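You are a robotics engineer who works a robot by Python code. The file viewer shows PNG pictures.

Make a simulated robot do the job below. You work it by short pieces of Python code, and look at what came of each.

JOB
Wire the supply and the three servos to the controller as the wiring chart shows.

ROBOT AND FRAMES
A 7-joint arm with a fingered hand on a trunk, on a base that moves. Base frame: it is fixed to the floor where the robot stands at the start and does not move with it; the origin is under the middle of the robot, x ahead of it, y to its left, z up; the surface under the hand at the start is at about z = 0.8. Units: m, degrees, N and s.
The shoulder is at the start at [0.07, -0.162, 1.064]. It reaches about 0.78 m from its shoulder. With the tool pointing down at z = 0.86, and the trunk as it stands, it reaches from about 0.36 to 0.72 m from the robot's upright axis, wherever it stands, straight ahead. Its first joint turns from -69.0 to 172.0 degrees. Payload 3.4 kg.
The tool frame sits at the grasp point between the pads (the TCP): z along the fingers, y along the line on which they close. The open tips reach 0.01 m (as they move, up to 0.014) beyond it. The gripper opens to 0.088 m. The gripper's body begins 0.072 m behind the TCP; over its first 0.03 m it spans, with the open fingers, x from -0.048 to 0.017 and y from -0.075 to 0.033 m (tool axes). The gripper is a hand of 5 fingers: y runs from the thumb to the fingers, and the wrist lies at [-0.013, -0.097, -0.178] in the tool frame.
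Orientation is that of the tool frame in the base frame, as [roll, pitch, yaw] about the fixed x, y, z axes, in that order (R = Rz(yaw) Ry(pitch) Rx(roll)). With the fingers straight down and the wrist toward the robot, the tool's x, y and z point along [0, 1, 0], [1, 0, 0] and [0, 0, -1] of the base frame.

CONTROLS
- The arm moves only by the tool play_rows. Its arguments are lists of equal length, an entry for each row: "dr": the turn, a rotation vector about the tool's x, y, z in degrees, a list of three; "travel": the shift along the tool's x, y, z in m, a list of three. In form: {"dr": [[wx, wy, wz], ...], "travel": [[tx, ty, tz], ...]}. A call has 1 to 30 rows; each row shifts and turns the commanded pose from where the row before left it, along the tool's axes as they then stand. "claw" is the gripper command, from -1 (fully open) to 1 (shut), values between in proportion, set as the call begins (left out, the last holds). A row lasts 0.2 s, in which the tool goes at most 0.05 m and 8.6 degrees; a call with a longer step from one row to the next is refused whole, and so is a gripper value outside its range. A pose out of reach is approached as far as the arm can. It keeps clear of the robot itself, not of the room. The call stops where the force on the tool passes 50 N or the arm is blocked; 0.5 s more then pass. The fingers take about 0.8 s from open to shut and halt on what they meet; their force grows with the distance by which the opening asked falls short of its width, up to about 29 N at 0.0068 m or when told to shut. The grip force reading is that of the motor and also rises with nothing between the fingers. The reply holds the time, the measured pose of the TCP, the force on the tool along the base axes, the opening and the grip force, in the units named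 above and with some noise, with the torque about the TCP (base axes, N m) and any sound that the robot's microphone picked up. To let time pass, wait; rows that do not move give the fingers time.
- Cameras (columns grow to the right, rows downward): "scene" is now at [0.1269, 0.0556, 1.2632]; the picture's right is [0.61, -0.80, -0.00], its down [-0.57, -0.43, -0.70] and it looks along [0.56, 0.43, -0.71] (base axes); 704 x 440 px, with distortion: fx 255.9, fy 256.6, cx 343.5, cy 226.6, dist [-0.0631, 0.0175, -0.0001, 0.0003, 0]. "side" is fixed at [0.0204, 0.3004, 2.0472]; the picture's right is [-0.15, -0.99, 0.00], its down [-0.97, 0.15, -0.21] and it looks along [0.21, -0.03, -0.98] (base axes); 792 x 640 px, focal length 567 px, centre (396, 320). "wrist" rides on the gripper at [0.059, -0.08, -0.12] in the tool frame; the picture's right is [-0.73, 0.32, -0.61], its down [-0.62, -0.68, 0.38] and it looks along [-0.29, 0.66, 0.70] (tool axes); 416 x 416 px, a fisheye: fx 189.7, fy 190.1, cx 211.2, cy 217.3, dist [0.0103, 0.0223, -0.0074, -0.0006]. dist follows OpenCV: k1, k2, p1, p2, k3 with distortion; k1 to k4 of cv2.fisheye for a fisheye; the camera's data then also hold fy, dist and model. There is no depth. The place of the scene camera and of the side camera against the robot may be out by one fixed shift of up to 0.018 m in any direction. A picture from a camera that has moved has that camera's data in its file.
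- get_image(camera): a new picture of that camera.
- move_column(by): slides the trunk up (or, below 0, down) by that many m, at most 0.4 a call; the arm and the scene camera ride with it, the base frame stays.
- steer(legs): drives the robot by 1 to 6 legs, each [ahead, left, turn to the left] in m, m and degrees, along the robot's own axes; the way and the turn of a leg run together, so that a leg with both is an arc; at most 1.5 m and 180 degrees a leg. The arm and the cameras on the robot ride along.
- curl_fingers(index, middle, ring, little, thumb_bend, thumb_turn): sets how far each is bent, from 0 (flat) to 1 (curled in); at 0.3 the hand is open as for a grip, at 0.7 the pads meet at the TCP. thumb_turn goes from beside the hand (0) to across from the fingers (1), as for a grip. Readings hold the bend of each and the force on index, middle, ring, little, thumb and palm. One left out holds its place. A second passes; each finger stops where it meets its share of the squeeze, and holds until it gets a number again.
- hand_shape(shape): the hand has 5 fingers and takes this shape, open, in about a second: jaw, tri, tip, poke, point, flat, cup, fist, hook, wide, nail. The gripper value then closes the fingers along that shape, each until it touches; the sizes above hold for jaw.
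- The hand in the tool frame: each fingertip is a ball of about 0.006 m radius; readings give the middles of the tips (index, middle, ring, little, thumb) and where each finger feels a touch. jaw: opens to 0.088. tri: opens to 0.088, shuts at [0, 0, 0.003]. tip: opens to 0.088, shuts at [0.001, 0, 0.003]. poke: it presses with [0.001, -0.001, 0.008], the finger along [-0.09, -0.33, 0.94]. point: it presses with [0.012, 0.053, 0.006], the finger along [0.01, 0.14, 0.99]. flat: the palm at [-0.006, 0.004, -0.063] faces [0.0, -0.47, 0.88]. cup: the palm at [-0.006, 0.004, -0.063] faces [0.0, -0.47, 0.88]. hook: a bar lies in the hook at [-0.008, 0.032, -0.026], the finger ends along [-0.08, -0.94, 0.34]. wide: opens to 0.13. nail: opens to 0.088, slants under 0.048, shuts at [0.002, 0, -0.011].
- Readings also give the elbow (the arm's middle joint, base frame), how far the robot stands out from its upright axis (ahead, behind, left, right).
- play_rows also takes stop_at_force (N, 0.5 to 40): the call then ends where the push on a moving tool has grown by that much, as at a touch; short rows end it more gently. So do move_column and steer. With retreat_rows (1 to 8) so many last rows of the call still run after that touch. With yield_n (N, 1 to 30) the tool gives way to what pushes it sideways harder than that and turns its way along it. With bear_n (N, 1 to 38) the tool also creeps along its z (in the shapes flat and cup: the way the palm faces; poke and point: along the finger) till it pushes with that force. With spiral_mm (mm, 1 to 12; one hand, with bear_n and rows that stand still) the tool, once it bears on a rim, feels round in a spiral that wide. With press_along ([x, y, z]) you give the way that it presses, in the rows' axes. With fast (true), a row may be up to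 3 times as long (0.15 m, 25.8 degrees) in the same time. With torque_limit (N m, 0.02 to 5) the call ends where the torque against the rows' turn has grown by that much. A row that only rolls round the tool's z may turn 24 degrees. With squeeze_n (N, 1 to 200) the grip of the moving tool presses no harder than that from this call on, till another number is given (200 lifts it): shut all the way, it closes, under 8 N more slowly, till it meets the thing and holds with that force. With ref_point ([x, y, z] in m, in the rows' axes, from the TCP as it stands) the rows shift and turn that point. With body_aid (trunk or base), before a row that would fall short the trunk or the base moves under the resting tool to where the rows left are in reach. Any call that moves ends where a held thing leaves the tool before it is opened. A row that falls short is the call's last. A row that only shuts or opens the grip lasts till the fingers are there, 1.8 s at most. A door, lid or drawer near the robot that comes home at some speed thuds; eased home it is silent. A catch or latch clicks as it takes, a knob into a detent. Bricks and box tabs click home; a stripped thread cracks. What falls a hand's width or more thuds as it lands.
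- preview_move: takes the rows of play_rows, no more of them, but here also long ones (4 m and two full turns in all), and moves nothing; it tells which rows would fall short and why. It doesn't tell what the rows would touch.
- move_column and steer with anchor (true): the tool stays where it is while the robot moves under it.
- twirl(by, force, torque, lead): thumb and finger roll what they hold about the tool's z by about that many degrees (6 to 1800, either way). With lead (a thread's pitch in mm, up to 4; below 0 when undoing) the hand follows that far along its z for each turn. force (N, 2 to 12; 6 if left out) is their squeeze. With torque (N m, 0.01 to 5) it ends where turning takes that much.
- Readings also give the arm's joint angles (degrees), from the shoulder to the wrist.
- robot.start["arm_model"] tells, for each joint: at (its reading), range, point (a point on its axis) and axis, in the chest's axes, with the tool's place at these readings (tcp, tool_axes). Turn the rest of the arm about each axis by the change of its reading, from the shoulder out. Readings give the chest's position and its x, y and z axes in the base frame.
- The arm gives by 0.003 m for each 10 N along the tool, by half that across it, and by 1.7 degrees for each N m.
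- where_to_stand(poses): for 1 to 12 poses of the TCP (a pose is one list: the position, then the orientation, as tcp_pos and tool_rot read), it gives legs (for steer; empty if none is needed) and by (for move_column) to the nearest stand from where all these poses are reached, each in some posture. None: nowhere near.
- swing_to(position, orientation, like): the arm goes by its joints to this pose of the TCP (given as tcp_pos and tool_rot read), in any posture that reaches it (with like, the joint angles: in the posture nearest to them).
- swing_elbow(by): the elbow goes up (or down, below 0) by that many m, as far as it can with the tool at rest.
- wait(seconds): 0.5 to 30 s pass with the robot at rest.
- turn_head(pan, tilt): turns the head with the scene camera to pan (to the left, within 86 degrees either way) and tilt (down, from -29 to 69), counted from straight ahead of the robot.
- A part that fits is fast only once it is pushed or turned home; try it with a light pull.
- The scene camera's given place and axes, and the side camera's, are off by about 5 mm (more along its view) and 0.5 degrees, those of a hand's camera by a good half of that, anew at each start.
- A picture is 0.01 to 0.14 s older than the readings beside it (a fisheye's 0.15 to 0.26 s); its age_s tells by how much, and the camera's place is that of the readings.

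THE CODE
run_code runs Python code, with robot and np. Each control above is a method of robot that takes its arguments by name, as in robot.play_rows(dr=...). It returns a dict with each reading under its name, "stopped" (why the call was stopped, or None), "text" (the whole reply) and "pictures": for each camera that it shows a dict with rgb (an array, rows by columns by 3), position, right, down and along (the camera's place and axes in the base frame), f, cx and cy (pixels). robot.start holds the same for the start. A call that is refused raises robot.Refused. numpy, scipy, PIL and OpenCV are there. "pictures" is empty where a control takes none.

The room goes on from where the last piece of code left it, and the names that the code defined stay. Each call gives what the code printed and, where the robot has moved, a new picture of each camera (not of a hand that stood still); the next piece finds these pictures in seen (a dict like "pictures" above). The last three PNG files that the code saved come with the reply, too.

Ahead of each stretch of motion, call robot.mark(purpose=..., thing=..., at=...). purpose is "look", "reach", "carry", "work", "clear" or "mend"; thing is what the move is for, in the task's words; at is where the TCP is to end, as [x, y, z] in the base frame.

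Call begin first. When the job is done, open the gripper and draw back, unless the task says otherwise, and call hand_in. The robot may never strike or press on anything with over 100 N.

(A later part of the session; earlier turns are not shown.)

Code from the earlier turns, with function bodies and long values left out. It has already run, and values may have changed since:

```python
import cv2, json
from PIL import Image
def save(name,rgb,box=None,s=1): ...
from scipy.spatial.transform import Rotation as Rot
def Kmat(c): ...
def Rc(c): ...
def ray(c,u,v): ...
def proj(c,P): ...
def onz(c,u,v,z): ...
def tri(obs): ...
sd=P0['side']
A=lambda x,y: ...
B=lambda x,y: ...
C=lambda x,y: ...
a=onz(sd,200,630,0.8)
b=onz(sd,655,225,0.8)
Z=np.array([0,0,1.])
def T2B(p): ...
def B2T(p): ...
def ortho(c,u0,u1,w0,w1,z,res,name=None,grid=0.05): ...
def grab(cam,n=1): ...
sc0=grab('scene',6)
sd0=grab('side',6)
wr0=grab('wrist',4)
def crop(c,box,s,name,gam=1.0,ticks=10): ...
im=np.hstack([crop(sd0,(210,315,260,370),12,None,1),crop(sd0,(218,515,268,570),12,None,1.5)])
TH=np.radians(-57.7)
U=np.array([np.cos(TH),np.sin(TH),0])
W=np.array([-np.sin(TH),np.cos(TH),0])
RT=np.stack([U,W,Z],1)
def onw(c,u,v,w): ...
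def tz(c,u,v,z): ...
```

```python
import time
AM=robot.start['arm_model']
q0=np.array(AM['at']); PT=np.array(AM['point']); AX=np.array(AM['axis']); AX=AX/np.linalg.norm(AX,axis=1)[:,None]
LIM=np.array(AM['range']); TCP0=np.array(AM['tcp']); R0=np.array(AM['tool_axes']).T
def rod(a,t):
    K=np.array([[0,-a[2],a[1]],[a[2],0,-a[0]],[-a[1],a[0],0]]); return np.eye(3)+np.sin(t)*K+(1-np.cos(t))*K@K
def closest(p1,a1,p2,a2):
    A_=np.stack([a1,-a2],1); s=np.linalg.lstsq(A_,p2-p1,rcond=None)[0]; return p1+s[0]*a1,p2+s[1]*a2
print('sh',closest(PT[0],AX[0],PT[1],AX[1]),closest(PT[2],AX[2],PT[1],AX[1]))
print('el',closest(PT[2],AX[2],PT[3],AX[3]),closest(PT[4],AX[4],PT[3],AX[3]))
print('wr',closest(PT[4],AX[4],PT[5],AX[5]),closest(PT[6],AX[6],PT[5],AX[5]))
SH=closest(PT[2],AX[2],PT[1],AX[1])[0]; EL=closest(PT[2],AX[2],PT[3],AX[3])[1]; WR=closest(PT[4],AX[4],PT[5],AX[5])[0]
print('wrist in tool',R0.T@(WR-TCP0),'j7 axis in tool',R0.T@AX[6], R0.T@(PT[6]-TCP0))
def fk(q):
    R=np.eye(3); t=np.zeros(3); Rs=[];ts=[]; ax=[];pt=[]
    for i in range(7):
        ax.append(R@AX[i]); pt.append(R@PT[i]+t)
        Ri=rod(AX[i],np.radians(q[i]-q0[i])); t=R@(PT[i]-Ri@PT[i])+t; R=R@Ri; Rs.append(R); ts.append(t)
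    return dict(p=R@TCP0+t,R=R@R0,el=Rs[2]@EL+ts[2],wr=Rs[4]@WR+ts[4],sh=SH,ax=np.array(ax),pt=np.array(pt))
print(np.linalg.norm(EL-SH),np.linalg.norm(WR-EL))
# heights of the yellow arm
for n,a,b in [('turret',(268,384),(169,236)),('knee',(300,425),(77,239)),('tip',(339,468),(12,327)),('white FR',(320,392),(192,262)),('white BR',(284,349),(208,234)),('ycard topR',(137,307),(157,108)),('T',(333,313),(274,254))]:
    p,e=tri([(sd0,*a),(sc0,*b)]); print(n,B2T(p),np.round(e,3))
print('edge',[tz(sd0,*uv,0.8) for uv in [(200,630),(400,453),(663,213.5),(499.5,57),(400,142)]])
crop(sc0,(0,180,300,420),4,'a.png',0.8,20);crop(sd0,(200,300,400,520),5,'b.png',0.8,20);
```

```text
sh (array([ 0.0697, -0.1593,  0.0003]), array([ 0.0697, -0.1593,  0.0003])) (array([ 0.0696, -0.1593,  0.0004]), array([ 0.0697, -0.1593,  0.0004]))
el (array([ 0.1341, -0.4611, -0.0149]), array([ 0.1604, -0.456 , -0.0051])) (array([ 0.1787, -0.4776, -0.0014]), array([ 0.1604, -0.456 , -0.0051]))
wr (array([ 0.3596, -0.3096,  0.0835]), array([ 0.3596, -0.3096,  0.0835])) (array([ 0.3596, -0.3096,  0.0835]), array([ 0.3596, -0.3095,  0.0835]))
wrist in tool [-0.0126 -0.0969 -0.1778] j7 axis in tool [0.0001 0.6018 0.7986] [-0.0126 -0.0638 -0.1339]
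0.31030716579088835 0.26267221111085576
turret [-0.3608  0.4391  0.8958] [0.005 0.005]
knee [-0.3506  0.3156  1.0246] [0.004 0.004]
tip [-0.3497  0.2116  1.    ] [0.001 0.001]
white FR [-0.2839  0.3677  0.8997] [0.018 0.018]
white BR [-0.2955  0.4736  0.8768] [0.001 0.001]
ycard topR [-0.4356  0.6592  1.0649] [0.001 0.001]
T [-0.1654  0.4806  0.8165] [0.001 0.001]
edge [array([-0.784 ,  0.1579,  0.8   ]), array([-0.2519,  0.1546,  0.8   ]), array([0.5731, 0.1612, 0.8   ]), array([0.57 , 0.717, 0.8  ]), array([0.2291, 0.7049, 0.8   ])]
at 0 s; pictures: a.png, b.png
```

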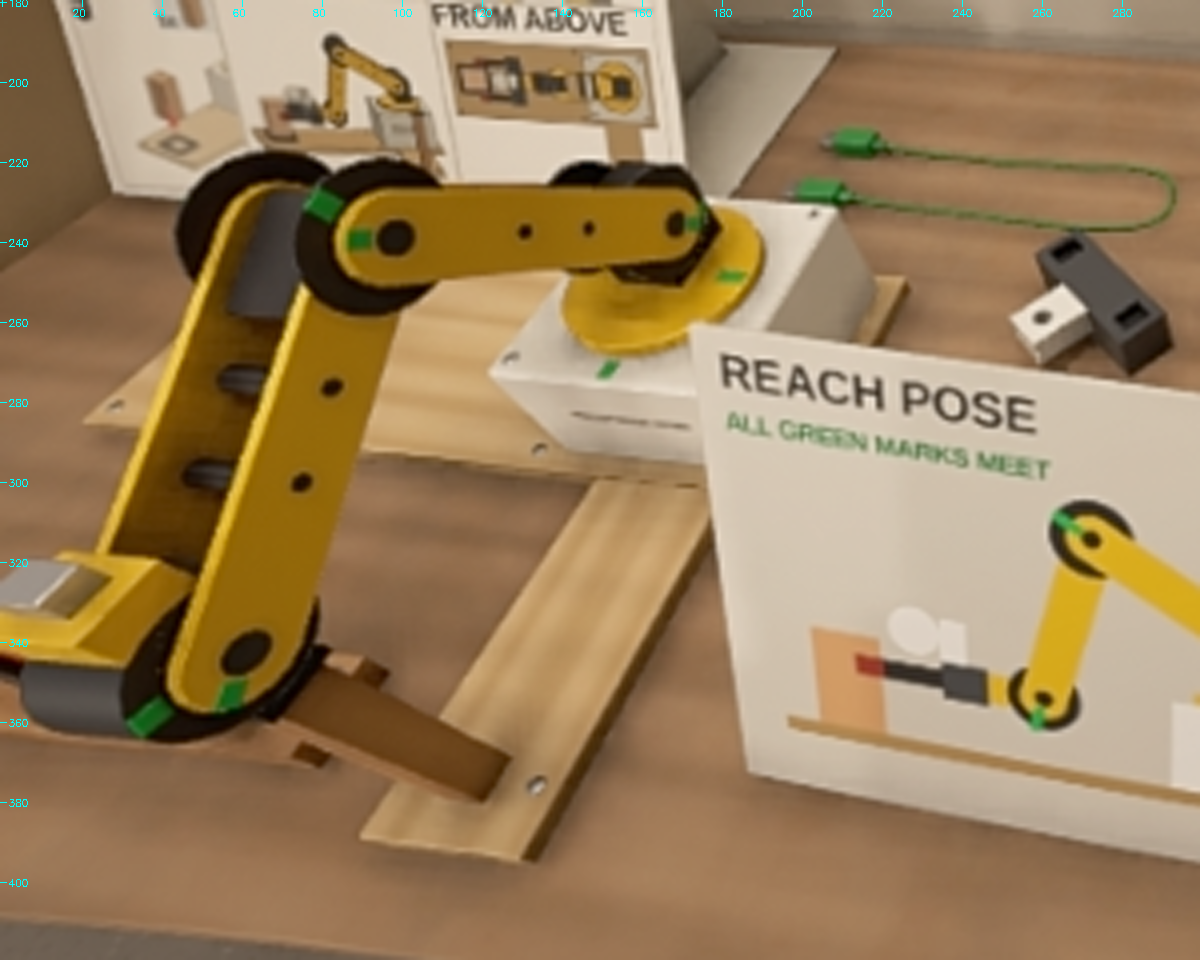

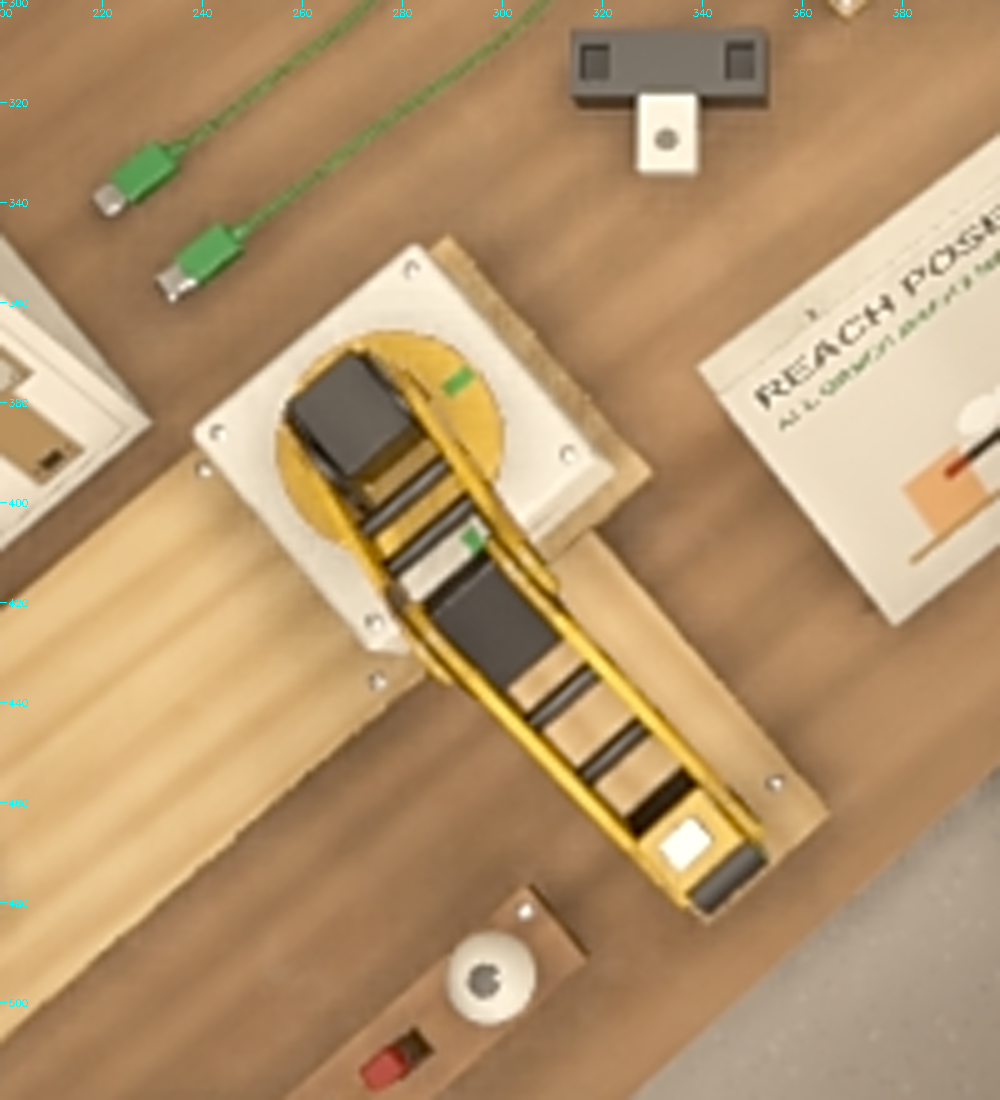

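```python
def Rz(d): return rod(Z,np.radians(d))
def toolR(phi,lean=0,roll=0):
    "tool axes in table frame: x toward phi, z down; lean: hand top goes toward +x; roll: about plug axis, + makes hand axis more upright"
    x=np.array([np.cos(np.radians(phi)),np.sin(np.radians(phi)),0]); z=-Z; y=np.cross(z,x)
    R=np.stack([x,y,z],1)
    return rod(x,np.radians(roll))@rod(y,np.radians(-lean))@R
print(toolR(90,10), toolR(90,0,20)@np.array([0,.6,.8]))
def chestT(stand):
    u,w,h,z=stand; return np.array([u,w,z]),Rz(h)
def ik_all(p,R,stand,n=72):
    "all postures (swivel scan); p,R in table frame"
    cp,cR=chestT(stand); p=cR.T@(p-cp); R=cR.T@R
    wr=p+R@(R0.T@(WR-TCP0)); d=wr-SH; D=np.linalg.norm(d)
    q4=np.linspace(2,144,143)
    global _D4
    if '_D4' not in globals(): _D4=np.array([np.linalg.norm(EL+rod(AX[3],np.radians(a-q0[3]))@(WR-EL)-SH) for a in q4])
    i0=np.argmax(_D4)
    if D>_D4[i0] or D<_D4[-1]: return []
    a4=np.interp(-D,-_D4[i0:],q4[i0:]); R4=rod(AX[3],np.radians(a4-q0[3])); v=EL+R4@(WR-EL)-SH
    v/=np.linalg.norm(v); dn=d/D; ax=np.cross(v,dn); Rb=rod(ax/np.linalg.norm(ax),np.arccos(np.clip(v@dn,-1,1)))
    out=[]
    for s in np.linspace(0,2*np.pi,n,endpoint=False):
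        Rs=rod(dn,s)@Rb
        Rw=(Rs@R4).T@R@R0.T
        for a in dec3(Rs,0):
            for b in dec3(Rw,4):
                out.append(dict(q=np.r_[a,a4,b],el=cp+cR@(SH+Rs@(EL-SH)),wr=cp+cR@wr,sh=cp+cR@SH))
    return out
def ang_about(a,u,v):
    u=u-a*(a@u); v=v-a*(a@v); return np.arctan2(a@np.cross(u,v),u@v)
def dec3(R,i):
    a,b,c=AX[i],AX[i+1],AX[i+2]; t=R@c
    A_=a@(c-b*(b@c)); B_=a@np.cross(b,c); C_=a@t-(a@b)*(b@c); r=np.hypot(A_,B_)
    if abs(C_)>r: return []
    res=[]
    for sg in (1,-1):
        t2=np.arctan2(B_,A_)+sg*np.arccos(C_/r)
        q2=(np.degrees(t2)+q0[i+1]+180)%360-180
        if not LIM[i+1,0]<=q2<=LIM[i+1,1]: continue
        Rb=rod(b,t2); t1=ang_about(a,Rb@c,t); Rr=(rod(a,t1)@Rb).T@R; t3=ang_about(c,b,Rr@b)
        q=(np.degrees([t1,t2,t3])+q0[i:i+3]+180)%360-180
        if np.all(q>=LIM[i:i+3,0]) and np.all(q<=LIM[i:i+3,1]): res.append(q)
    return res
def plate(a,b,c,d,n=22,m=14):
    a,b,c,d=map(np.array,(a,b,c,d)); s=np.linspace(0,1,n)[:,None,None]; t=np.linspace(0,1,m)[None,:,None]
    return ((a*(1-s)+b*s)*(1-t)+(c*(1-s)+d*s)*t).reshape(-1,3)
OBS=dict(chart=plate((0.078,0.211,.8),(0.4975,0.186,.8),(0.089,0.362,1.062),(0.508,0.339,1.062),43),
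 reach=plate((-0.248,0.232,.8),(0.007,0.201,.8),(-0.239,0.346,.975),(0.029,0.317,.975)),
 ycard=plate((-0.86,0.51,.8),(-0.435,0.51,.8),(-0.86,0.66,1.065),(-0.435,0.66,1.065)),
 yarm=np.vstack([plate((-0.39,0.47,.935),(-0.33,0.47,.935),(-0.39,0.32,1.055),(-0.33,0.32,1.055),5),plate((-0.39,0.18,1.02),(-0.33,0.18,1.02),(-0.39,0.32,1.055),(-0.33,0.32,1.055),5),plate((-0.42,0.48,.88),(-0.295,0.48,.88),(-0.42,0.36,.88),(-0.295,0.36,.88),8,8)]))
OBSP=np.vstack(list(OBS.values()))
def segd(a,b,P=None):
    P=OBSP if P is None else P
    d=b-a; t=np.clip((P-a)@d/(d@d+1e-12),0,1); m=np.sqrt(((P-a-t[:,None]*d)**2).sum(1).min())
    return min(m,0.73-max(a[1],b[1]),0.598-max(a[0],b[0]))
def armclear(s): return min(segd(s['sh'],s['el'])-0.055,segd(s['el'],s['wr'])-0.047)
def handclear(p,R):
    f=lambda *x:p+R@np.array(x)
    return min(segd(f(-.013,-.097,-.178),f(-.013,-.055,-.122))-0.045,segd(f(.059,-.085,-.125),f(.059,-.085,-.125))-0.025,segd(f(-.013,-.04,-.1),f(-.013,.0,-.05))-0.036)
def margin(q): return np.min(np.minimum(q-LIM[:,0],LIM[:,1]-q))
def best(p,R,stand,n=48):
    S=ik_all(np.array(p,float),R,stand,n)
    if not S: return None
    for s in S: s['c']=armclear(s); s['m']=margin(s['q']); s['score']=min(s['c']/0.04,s['m']/15,1.5)
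    return max(S,key=lambda s:s['score'])
st0=(0,0,57.7,1.063)
s=ik_all(B2T(robot.start['tcp_pos']),RT.T@Rot.from_euler('xyz',robot.start['tool_rot'],degrees=True).as_matrix(),st0); print([np.round(x['q']) for x in s][:10])
KP={'sup':((-0.041,0.427,0.812),toolR(90)),'s2':((0.113,0.427,0.812),toolR(90)),'s5':((0.215,0.427,0.812),toolR(90)),'v1':((0.31,0.427,0.812),toolR(90)),'v3':((0.475,0.427,0.812),toolR(90)),
'red1':((0.195,0.645,0.8),toolR(165)),'red2':((0.18,0.597,0.8),toolR(165)),'blkB':((0.44,0.60,0.8),toolR(205)),'blkA':((0.44,0.60,0.8),toolR(25)),'green':((-0.37,0.6,0.8),toolR(180)),'green2':((-0.37,0.555,0.8),toolR(180)),'yel':((-0.615,0.213,0.8),toolR(0))}
print({k:round(handclear(np.array(p),R),3) for k,(p,R) in KP.items()})
for stand in [(0,0,57.7,1.4),(0,0.1,90,1.4),(0,0.15,90,1.3),(0,0.18,90,1.4),(-0.1,0.18,90,1.3),(0,0.15,120,1.35),(0.1,0.15,120,1.35),(0.1,0.18,90,1.35)]:
    print(stand,{k:(None if (b:=best(p,R,stand,36)) is None else (round(float(b['c']),3),int(b['m']))) for k,(p,R) in KP.items()})
```

```text
[[ 0.      1.     -0.    ]
 [ 0.9848 -0.     -0.1736]
 [-0.1736  0.     -0.9848]] [ 0.2902 -0.     -0.957 ]
[array([  75.,   78.,  -55.,  119., -106.,   81., -140.]), array([ 75.,  78., -55., 119.,  74., -81.,  40.]), array([125., -22., 112., 119., 103.,  72.,  80.]), array([ 125.,  -22.,  112.,  119.,  -77.,  -72., -100.]), array([129., -20., 116., 119., 101.,  67.,  79.]), array([ 129.,  -20.,  116.,  119.,  -79.,  -67., -101.]), array([133., -19., 120., 119., 100.,  63.,  78.]), array([ 133.,  -19.,  120.,  119.,  -80.,  -63., -102.]), array([136., -16., 125., 119.,  98.,  58.,  78.]), array([ 136.,  -16.,  125.,  119.,  -82.,  -58., -102.])]
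{'sup': np.float64(0.034), 's2': np.float64(0.051), 's5': np.float64(0.038), 'v1': np.float64(0.042), 'v3': np.float64(0.05), 'red1': np.float64(0.052), 'red2': np.float64(0.1), 'blkB': np.float64(0.06), 'blkA': np.float64(0.003), 'green': np.float64(0.007), 'green2': np.float64(-0.029), 'yel': np.float64(0.131)}
(0, 0, 57.7, 1.4) {'sup': None, 's2': None, 's5': None, 'v1': None, 'v3': None, 'red1': None, 'red2': None, 'blkB': None, 'blkA': None, 'green': None, 'green2': None, 'yel': None}
(0, 0.1, 90, 1.4) {'sup': (0.033, 0), 's2': (0.011, 5), 's5': (0.009, 3), 'v1': (0.008, 4), 'v3': (0.013, 4), 'red1': (0.053, 25), 'red2': (0.048, 21), 'blkB': None, 'blkA': None, 'green': None, 'green2': None, 'yel': None}
(0, 0.15, 90, 1.3) {'sup': None, 's2': (0.04, 0), 's5': None, 'v1': (0.019, 2), 'v3': (0.042, 19), 'red1': (0.094, 23), 'red2': (0.056, 22), 'blkB': (0.046, 23), 'blkA': None, 'green': None, 'green2': None, 'yel': None}
(0, 0.18, 90, 1.4) {'sup': (0.033, 1), 's2': (0.032, 3), 's5': (0.023, 3), 'v1': (0.018, 9), 'v3': (0.031, 18), 'red1': (0.098, 29), 'red2': (0.073, 26), 'blkB': None, 'blkA': None, 'green': None, 'green2': None, 'yel': None}
(-0.1, 0.18, 90, 1.3) {'sup': (0.033, 2), 's2': None, 's5': (0.018, 0), 'v1': (0.04, 12), 'v3': (0.044, 18), 'red1': (0.083, 26), 'red2': (0.059, 23), 'blkB': None, 'blkA': None, 'green': None, 'green2': None, 'yel': None}
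(0, 0.15, 120, 1.35) {'sup': (0.033, 6), 's2': (0.05, 4), 's5': (0.035, 5), 'v1': (0.033, 13), 'v3': (0.037, 10), 'red1': (0.133, 27), 'red2': (0.101, 23), 'blkB': None, 'blkA': None, 'green': None, 'green2': None, 'yel': None}
(0.1, 0.15, 120, 1.35) {'sup': (0.033, 4), 's2': (0.05, 4), 's5': (0.037, 4), 'v1': (0.04, 5), 'v3': (0.038, 14), 'red1': (0.135, 23), 'red2': (0.111, 15), 'blkB': (0.059, 29), 'blkA': (0.001, 1), 'green': None, 'green2': None, 'yel': None}
(0.1, 0.18, 90, 1.35) {'sup': None, 's2': (0.036, 1), 's5': None, 'v1': (0.036, 1), 'v3': (0.043, 8), 'red1': (0.112, 23), 'red2': (0.097, 16), 'blkB': (0.054, 19), 'blkA': None, 'green': None, 'green2': None, 'yel': None}
at 0 s; pictures: none, as the robot has not moved
```

```python
for z in [1.0,1.1,1.2,1.3]:
    print(z,[onz(sd0,*uv,z)[:2] for uv in [(530,488),(694,462),(709,525),(542,551)]])
crop(sd0,(390,320,730,570),4,'a.png',0.55,20);
for n,a,b in [('blk1',(468.7,114.5),(470.3,101.5)),('blk2',(488.3,124.3),(491.6,111)),('red1',(413,165.3),(397.8,171.7)),('red2',(421.3,182.6),(405.7,188.6)),('g1',(232.8,330),(219,341.3)),('g2',(246,346.6),(232,357.8)),('y1',(227.5,538.3),(242,524.5)),('y2',(242.7,556.2),(257,542.4))]:
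    a=tz(sd0,*a,0.808); b=tz(sd0,*b,0.806); print(n,a,b,np.degrees(np.arctan2(*(b-a)[1::-1])).round(1),np.linalg.norm(b-a).round(4))
```

```text
1.0 [array([-0.095 ,  0.0774]), array([-0.0959, -0.2223]), array([-0.2041, -0.2202]), array([-0.2014,  0.078 ])]
1.1 [array([-0.084 ,  0.0987]), array([-0.0848, -0.1723]), array([-0.1826, -0.1705]), array([-0.1802,  0.0993])]
1.2 [array([-0.073,  0.12 ]), array([-0.0737, -0.1224]), array([-0.1612, -0.1208]), array([-0.1591,  0.1205])]
1.3 [array([-0.062 ,  0.1413]), array([-0.0626, -0.0725]), array([-0.1398, -0.0711]), array([-0.1379,  0.1417])]
blk1 [0.3998 0.6472 0.808 ] [0.4277 0.6713 0.806 ] 40.9 0.0369
blk2 [0.4177 0.5967 0.808 ] [0.4493 0.6183 0.806 ] 34.4 0.0382
red1 [0.2094 0.6356 0.808 ] [0.172  0.6476 0.806 ] 162.1 0.0393
red2 [0.1948 0.5895 0.808 ] [0.1577 0.6029 0.806 ] 160.1 0.0395
g1 [-0.3571  0.6004  0.808 ] [-0.396   0.6009  0.806 ] 179.2 0.039
g2 [-0.3579  0.5515  0.808 ] [-0.3968  0.5526  0.806 ] 178.4 0.039
y1 [-0.6333  0.2597  0.808 ] [-0.5947  0.2616  0.806 ] 2.8 0.0387
y2 [-0.6309  0.2116  0.808 ] [-0.5929  0.2134  0.806 ] 2.7 0.0382
at 0 s; pictures: a.png
```

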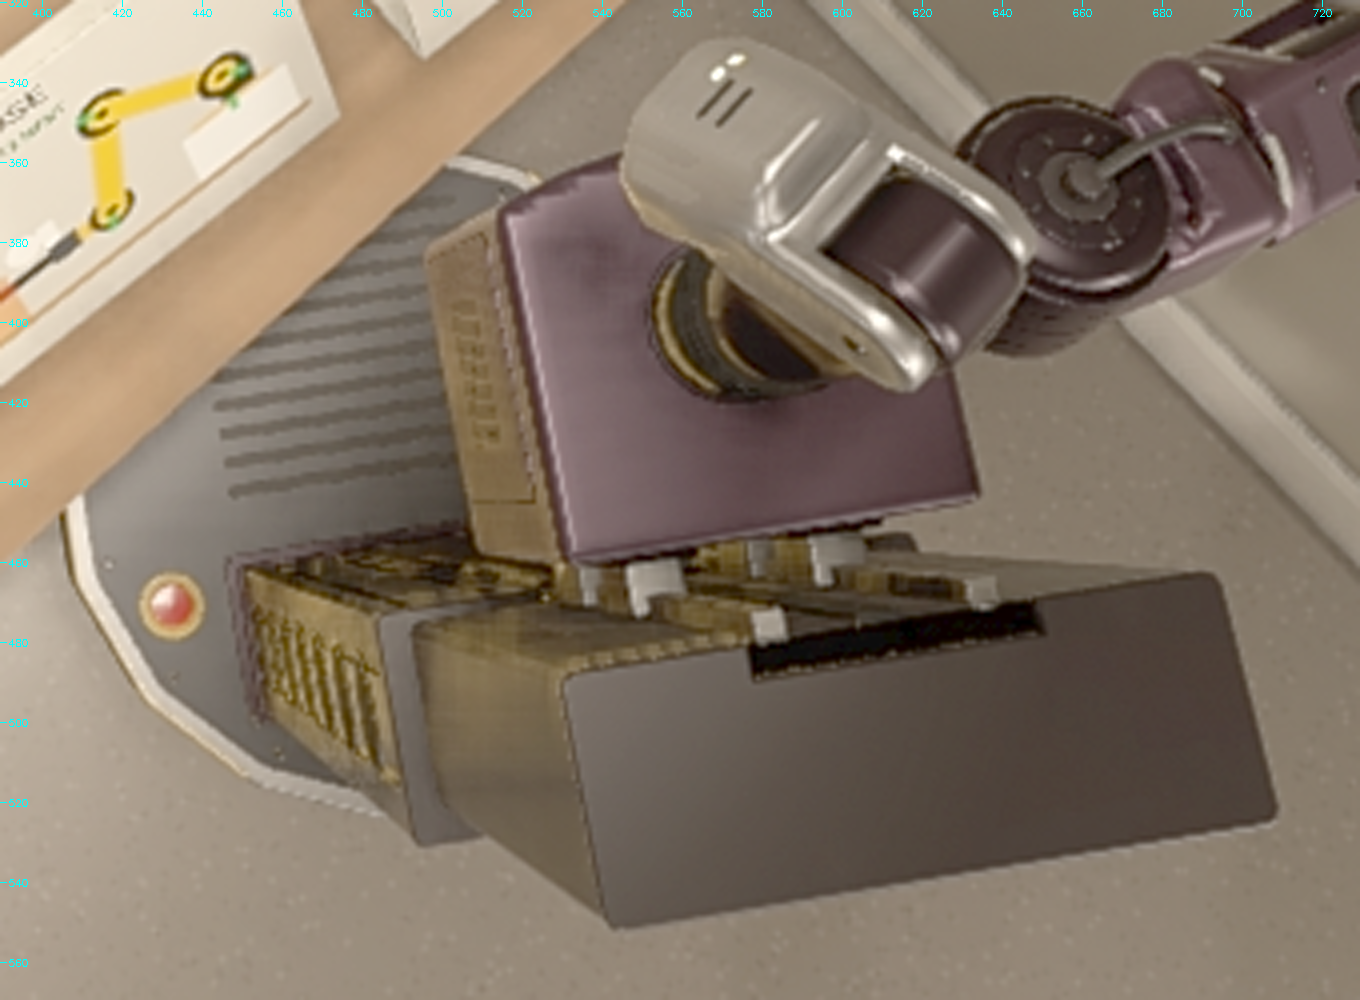

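```python
LOG=[]
def st(r,show=True):
    global last
    last=r; LOG.append({k:v for k,v in r.items() if k!='pictures'})
    p=B2T(r['tcp_pos']); R=RT.T@Rot.from_euler('xyz',r['tool_rot'],degrees=True).as_matrix()
    if show:
        print('t',r['clock'],'stop',r['stopped'],'p',p,'phi %.1f'%np.degrees(np.arctan2(R[1,0],R[0,0])),'zdir',R[:,2].round(3),'F',B2T(r['wrist_force']).round(1),'w',r['width'],'gf',r['finger_force'])
        print('   q',r['joint angles'],'el',B2T(r['elbow']).round(3),'stand',np.round(stand(),3))
    return p,R
def pose(): return B2T(last['tcp_pos']),RT.T@Rot.from_euler('xyz',last['tool_rot'],degrees=True).as_matrix()
def stand():
    c=B2T(last['chest position']); x=B2T(last['chest axes'][0]); return (c[0],c[1],np.degrees(np.arctan2(x[1],x[0])),c[2])
robot.mark(purpose='reach',thing='black lead',at=T2B([0.428,0.604,0.80]).tolist())
r=robot.move_column(by=0.26); st(r); print(r['text'])
sc1=grab('scene',4); wr1=grab('wrist',3)
crop(sc1,(200,180,704,440),3,'a.png',0.8,20);
```

```text
t 4.3 stop None p [0.5001 0.2254 1.228 ] phi 147.7 zdir [-0.001  0.001 -1.   ] F [1.  0.6 0.8] w 0.0874 gf 0.0
   q [77.4, 77.5, -57.1, 119.7, 73.7, -81.2, 40.5] el [ 0.475 -0.108  1.313] stand [ 0.003 -0.002 57.7    1.321]
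clock: 4.3
tcp_pos: [0.4578, -0.3023, 1.228]
tool_rot: [180.0, -0.1, 90.0]
wrist_force: [1.0, -0.5, 0.8]
wrist_torque: [0.05, 0.01, 0.0]
width: 0.0874
finger_force: 0.0
shape: jaw
bend: [0.3, 0.3, 0.3, 0.3, 0.3, 0.97]
finger forces: [0.0, 0.0, 0.0, 0.0, 0.1, 0.0]
fingertips: [[0.0059, 0.0484, 0.002], [-0.0087, 0.0498, 0.0034], [-0.0231, 0.0497, -0.0006], [-0.0363, 0.0481, -0.0155], [0.0002, -0.0498, 0.0011]]
joint angles: [77.4, 77.5, -57.1, 119.7, 73.7, -81.2, 40.5]
elbow: [0.1627, -0.4588, 1.3128]
trunk travel left (down, up): [-0.81, 0.13]
robot x, y, heading: [-0.002, -0.0005, 0.2]
stands out: [0.522, 0.261, 0.261, 0.53]
chest position: [-0.0001, -0.0042, 1.3211]
chest axes: [[1.0, 0.0, -0.0004], [0.0, 1.0, 0.0023], [0.0004, -0.0023, 1.0]]
head pan, tilt: [37.3, 45.3]
at 4 s; pictures: scene, wrist, side, a.png
```

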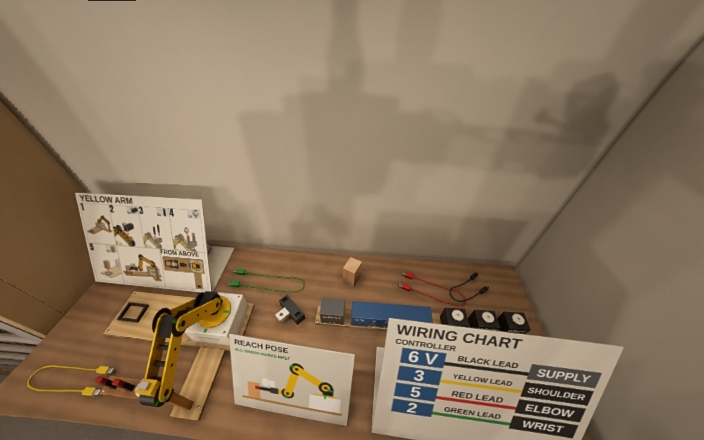

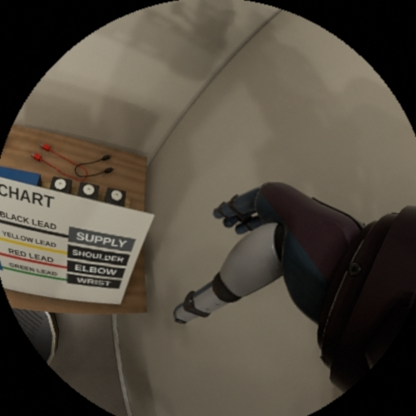

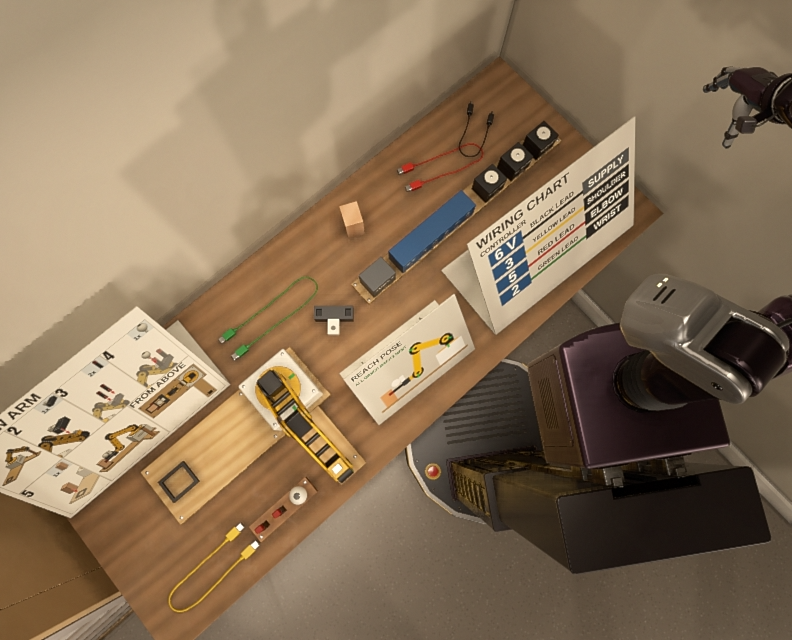

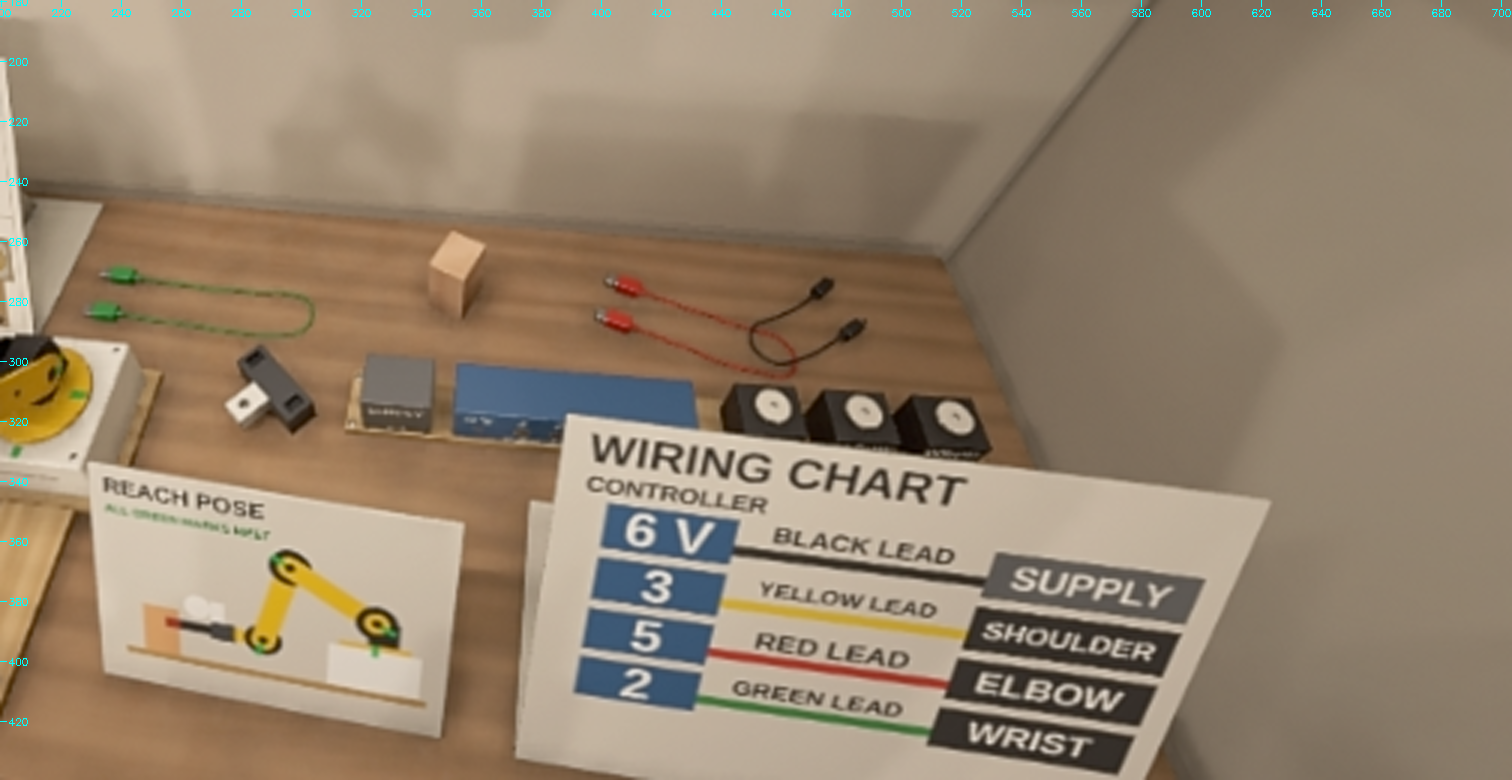

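```python
r=robot.hand_shape(shape='nail'); st(r); print(r['text'])
wr2=grab('wrist',3); sd2=grab('side',3)
crop(wr2,(150,150,340,340),6,'a.png',0.6,10)
crop(sd2,(680,40,792,170),8,'b.png',0.6,10);
```

```text
t 5.2 stop None p [0.4991 0.225  1.2277] phi 147.7 zdir [-0.001  0.001 -1.   ] F [-0.8 -0.8 -0.2] w 0.0863 gf 0.1
   q [77.4, 77.6, -57.1, 119.9, 73.7, -81.1, 40.5] el [ 0.469 -0.108  1.317] stand [ 0.003 -0.002 57.7    1.321]
clock: 5.2
tcp_pos: [0.4569, -0.3016, 1.2277]
tool_rot: [180.0, -0.1, 90.0]
wrist_force: [-1.1, 0.3, -0.2]
wrist_torque: [-0.02, -0.03, 0.0]
width: 0.0863
finger_force: 0.1
shape: nail
bend: [0.31, 0.92, 0.92, 0.92, 0.33, 0.97]
finger forces: [0.0, 0.1, 0.0, 0.0, 0.1, 0.0]
fingertips: [[-0.0001, 0.0479, 0.0015], [-0.007, -0.0031, -0.0378], [-0.0209, -0.0058, -0.0421], [-0.031, -0.0065, -0.0459], [0.0002, -0.0498, 0.0011]]
joint angles: [77.4, 77.6, -57.1, 119.9, 73.7, -81.1, 40.5]
elbow: [0.1593, -0.4544, 1.3169]
trunk travel left (down, up): [-0.81, 0.13]
robot x, y, heading: [-0.002, -0.0005, 0.2]
stands out: [0.513, 0.261, 0.261, 0.53]
chest position: [-0.0003, -0.0041, 1.3211]
chest axes: [[1.0, 0.0, -0.0003], [0.0, 1.0, 0.0022], [0.0003, -0.0022, 1.0]]
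head pan, tilt: [37.3, 45.3]
at 5 s; pictures: scene, wrist, side, a.png, b.png
```

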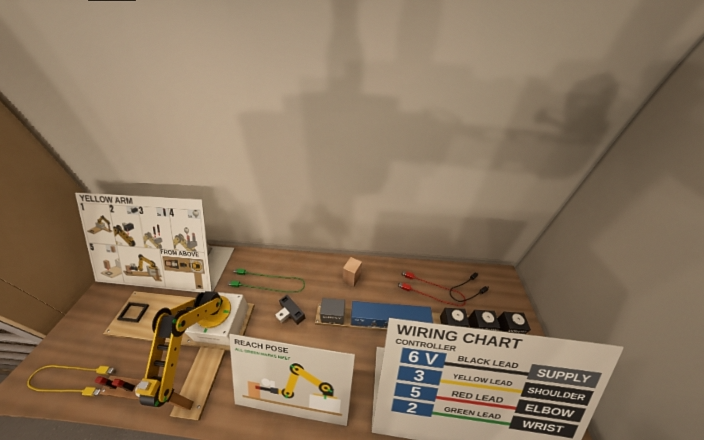

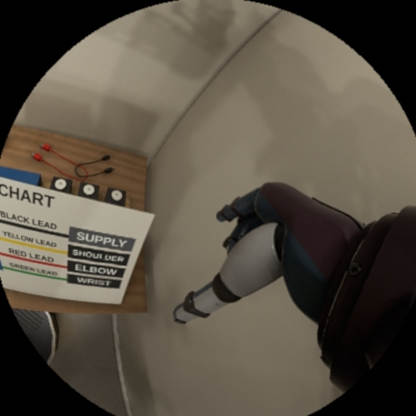

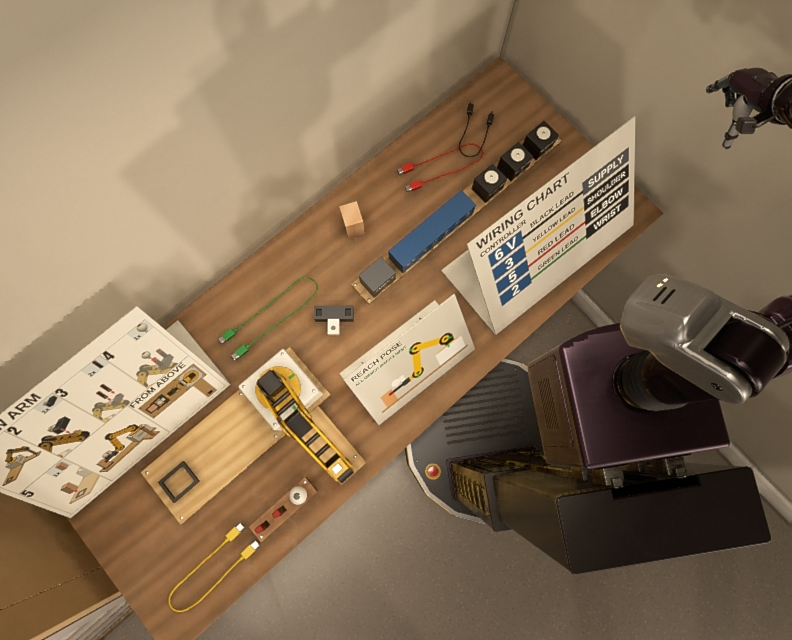

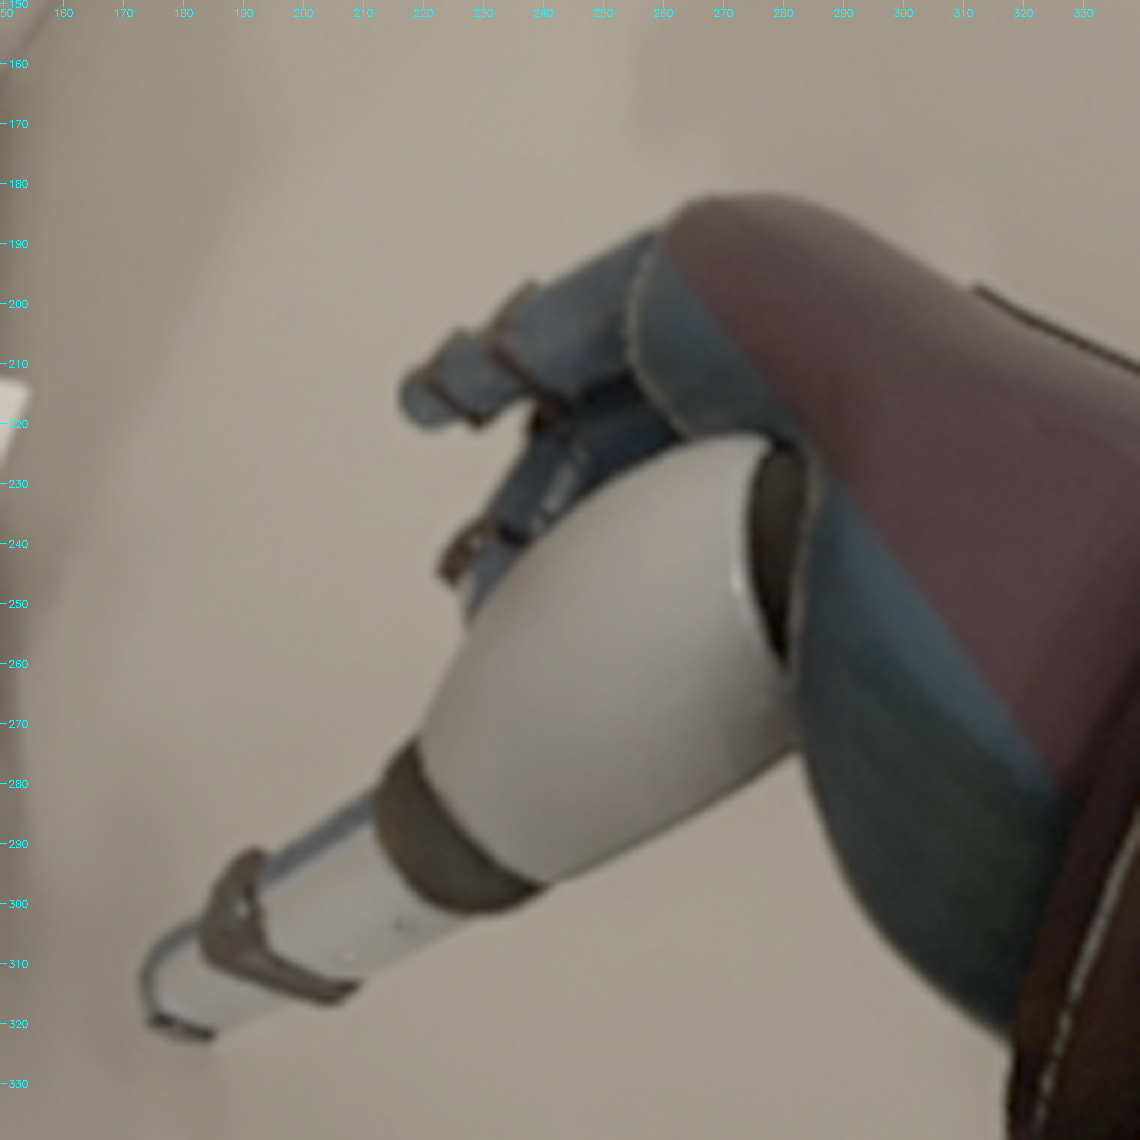

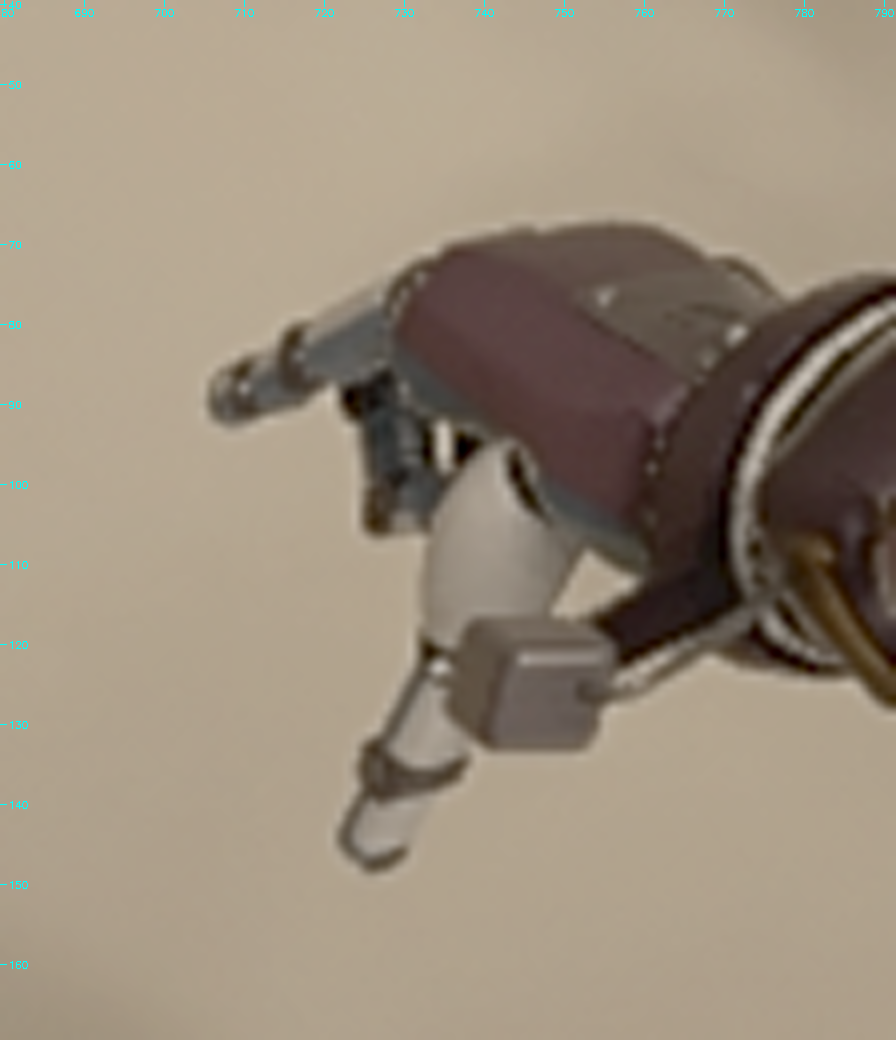

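```python
def wmax(h,m=0.025):
    c=np.array([[-0.055,-0.135],[-0.055,0.135],[-0.19,-0.135],[-0.19,0.135]])
    return 0.155-m-np.max(c[:,0]*np.sin(np.radians(h))+c[:,1]*np.cos(np.radians(h)))
res=[]
for h in (80,90,100,110):
  for u in (-0.1,0,0.1):
    for z in (1.27,1.32,1.37):
        S=(u,round(wmax(h),3),h,z); row=[]
        for roll in (0,8,15):
            b=best((0.43,0.605,0.809),toolR(38,0,roll),S,36); row.append(None if b is None else (round(float(b['c']),3),int(b['m']),int(b['q'][3])))
        print(S,row)
print([handclear(np.array((0.43,0.605,0.809)),toolR(38,0,r)) for r in (0,8,15)])
```

```text
(-0.1, np.float64(0.161), 80, 1.27) [None, None, None]
(-0.1, np.float64(0.161), 80, 1.32) [None, None, None]
(-0.1, np.float64(0.161), 80, 1.37) [None, None, None]
(0, np.float64(0.161), 80, 1.27) [None, (0.03, 11, 29), (0.048, 19, 41)]
(0, np.float64(0.161), 80, 1.32) [None, None, None]
(0, np.float64(0.161), 80, 1.37) [None, None, None]
(0.1, np.float64(0.161), 80, 1.27) [(0.009, 5, 37), (0.03, 8, 52), (0.048, 15, 60)]
(0.1, np.float64(0.161), 80, 1.32) [None, (0.03, 11, 31), (0.048, 15, 45)]
(0.1, np.float64(0.161), 80, 1.37) [None, None, None]
(-0.1, np.float64(0.185), 90, 1.27) [None, None, (0.048, 18, 24)]
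(-0.1, np.float64(0.185), 90, 1.32) [None, None, None]
(-0.1, np.float64(0.185), 90, 1.37) [None, None, None]
(0, np.float64(0.185), 90, 1.27) [(0.009, 5, 47), (0.03, 11, 56), (0.048, 22, 62)]
(0, np.float64(0.185), 90, 1.32) [(0.009, 5, 18), (0.03, 12, 39), (0.048, 22, 47)]
(0, np.float64(0.185), 90, 1.37) [None, None, None]
(0.1, np.float64(0.185), 90, 1.27) [(0.009, 5, 63), (0.03, 12, 71), (0.048, 16, 77)]
(0.1, np.float64(0.185), 90, 1.32) [(0.009, 6, 47), (0.03, 12, 58), (0.048, 18, 65)]
(0.1, np.float64(0.185), 90, 1.37) [None, (0.03, 12, 38), (0.048, 18, 48)]
(-0.1, np.float64(0.161), 100, 1.27) [None, None, None]
(-0.1, np.float64(0.161), 100, 1.32) [None, None, None]
(-0.1, np.float64(0.161), 100, 1.37) [None, None, None]
(0, np.float64(0.161), 100, 1.27) [(0.009, 5, 45), (0.03, 11, 54), (0.048, 21, 60)]
(0, np.float64(0.161), 100, 1.32) [None, (0.03, 12, 35), (0.048, 21, 44)]
(0, np.float64(0.161), 100, 1.37) [None, None, None]
(0.1, np.float64(0.161), 100, 1.27) [(0.009, 5, 62), (0.03, 13, 70), (0.048, 20, 76)]
(0.1, np.float64(0.161), 100, 1.32) [(0.009, 5, 47), (0.03, 13, 57), (0.048, 18, 64)]
(0.1, np.float64(0.161), 100, 1.37) [None, (0.03, 11, 37), (0.048, 21, 47)]
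(-0.1, np.float64(0.136), 110, 1.27) [None, None, None]
(-0.1, np.float64(0.136), 110, 1.32) [None, None, None]
(-0.1, np.float64(0.136), 110, 1.37) [None, None, None]
(0, np.float64(0.136), 110, 1.27) [(0.009, 4, 39), (0.03, 15, 49), (0.048, 20, 54)]
(0, np.float64(0.136), 110, 1.32) [None, (0.03, 12, 24), (0.048, 20, 36)]
(0, np.float64(0.136), 110, 1.37) [None, None, None]
(0.1, np.float64(0.136), 110, 1.27) [(0.009, 5, 60), (0.03, 12, 68), (0.048, 19, 73)]
(0.1, np.float64(0.136), 110, 1.32) [(0.009, 5, 43), (0.03, 12, 54), (0.048, 18, 61)]
(0.1, np.float64(0.136), 110, 1.37) [None, (0.03, 11, 31), (0.048, 20, 43)]
[np.float64(-0.003304941100785143), np.float64(0.011055650071605826), np.float64(0.02447140204747158)]
at 5 s; pictures: none, as the robot has not moved
```

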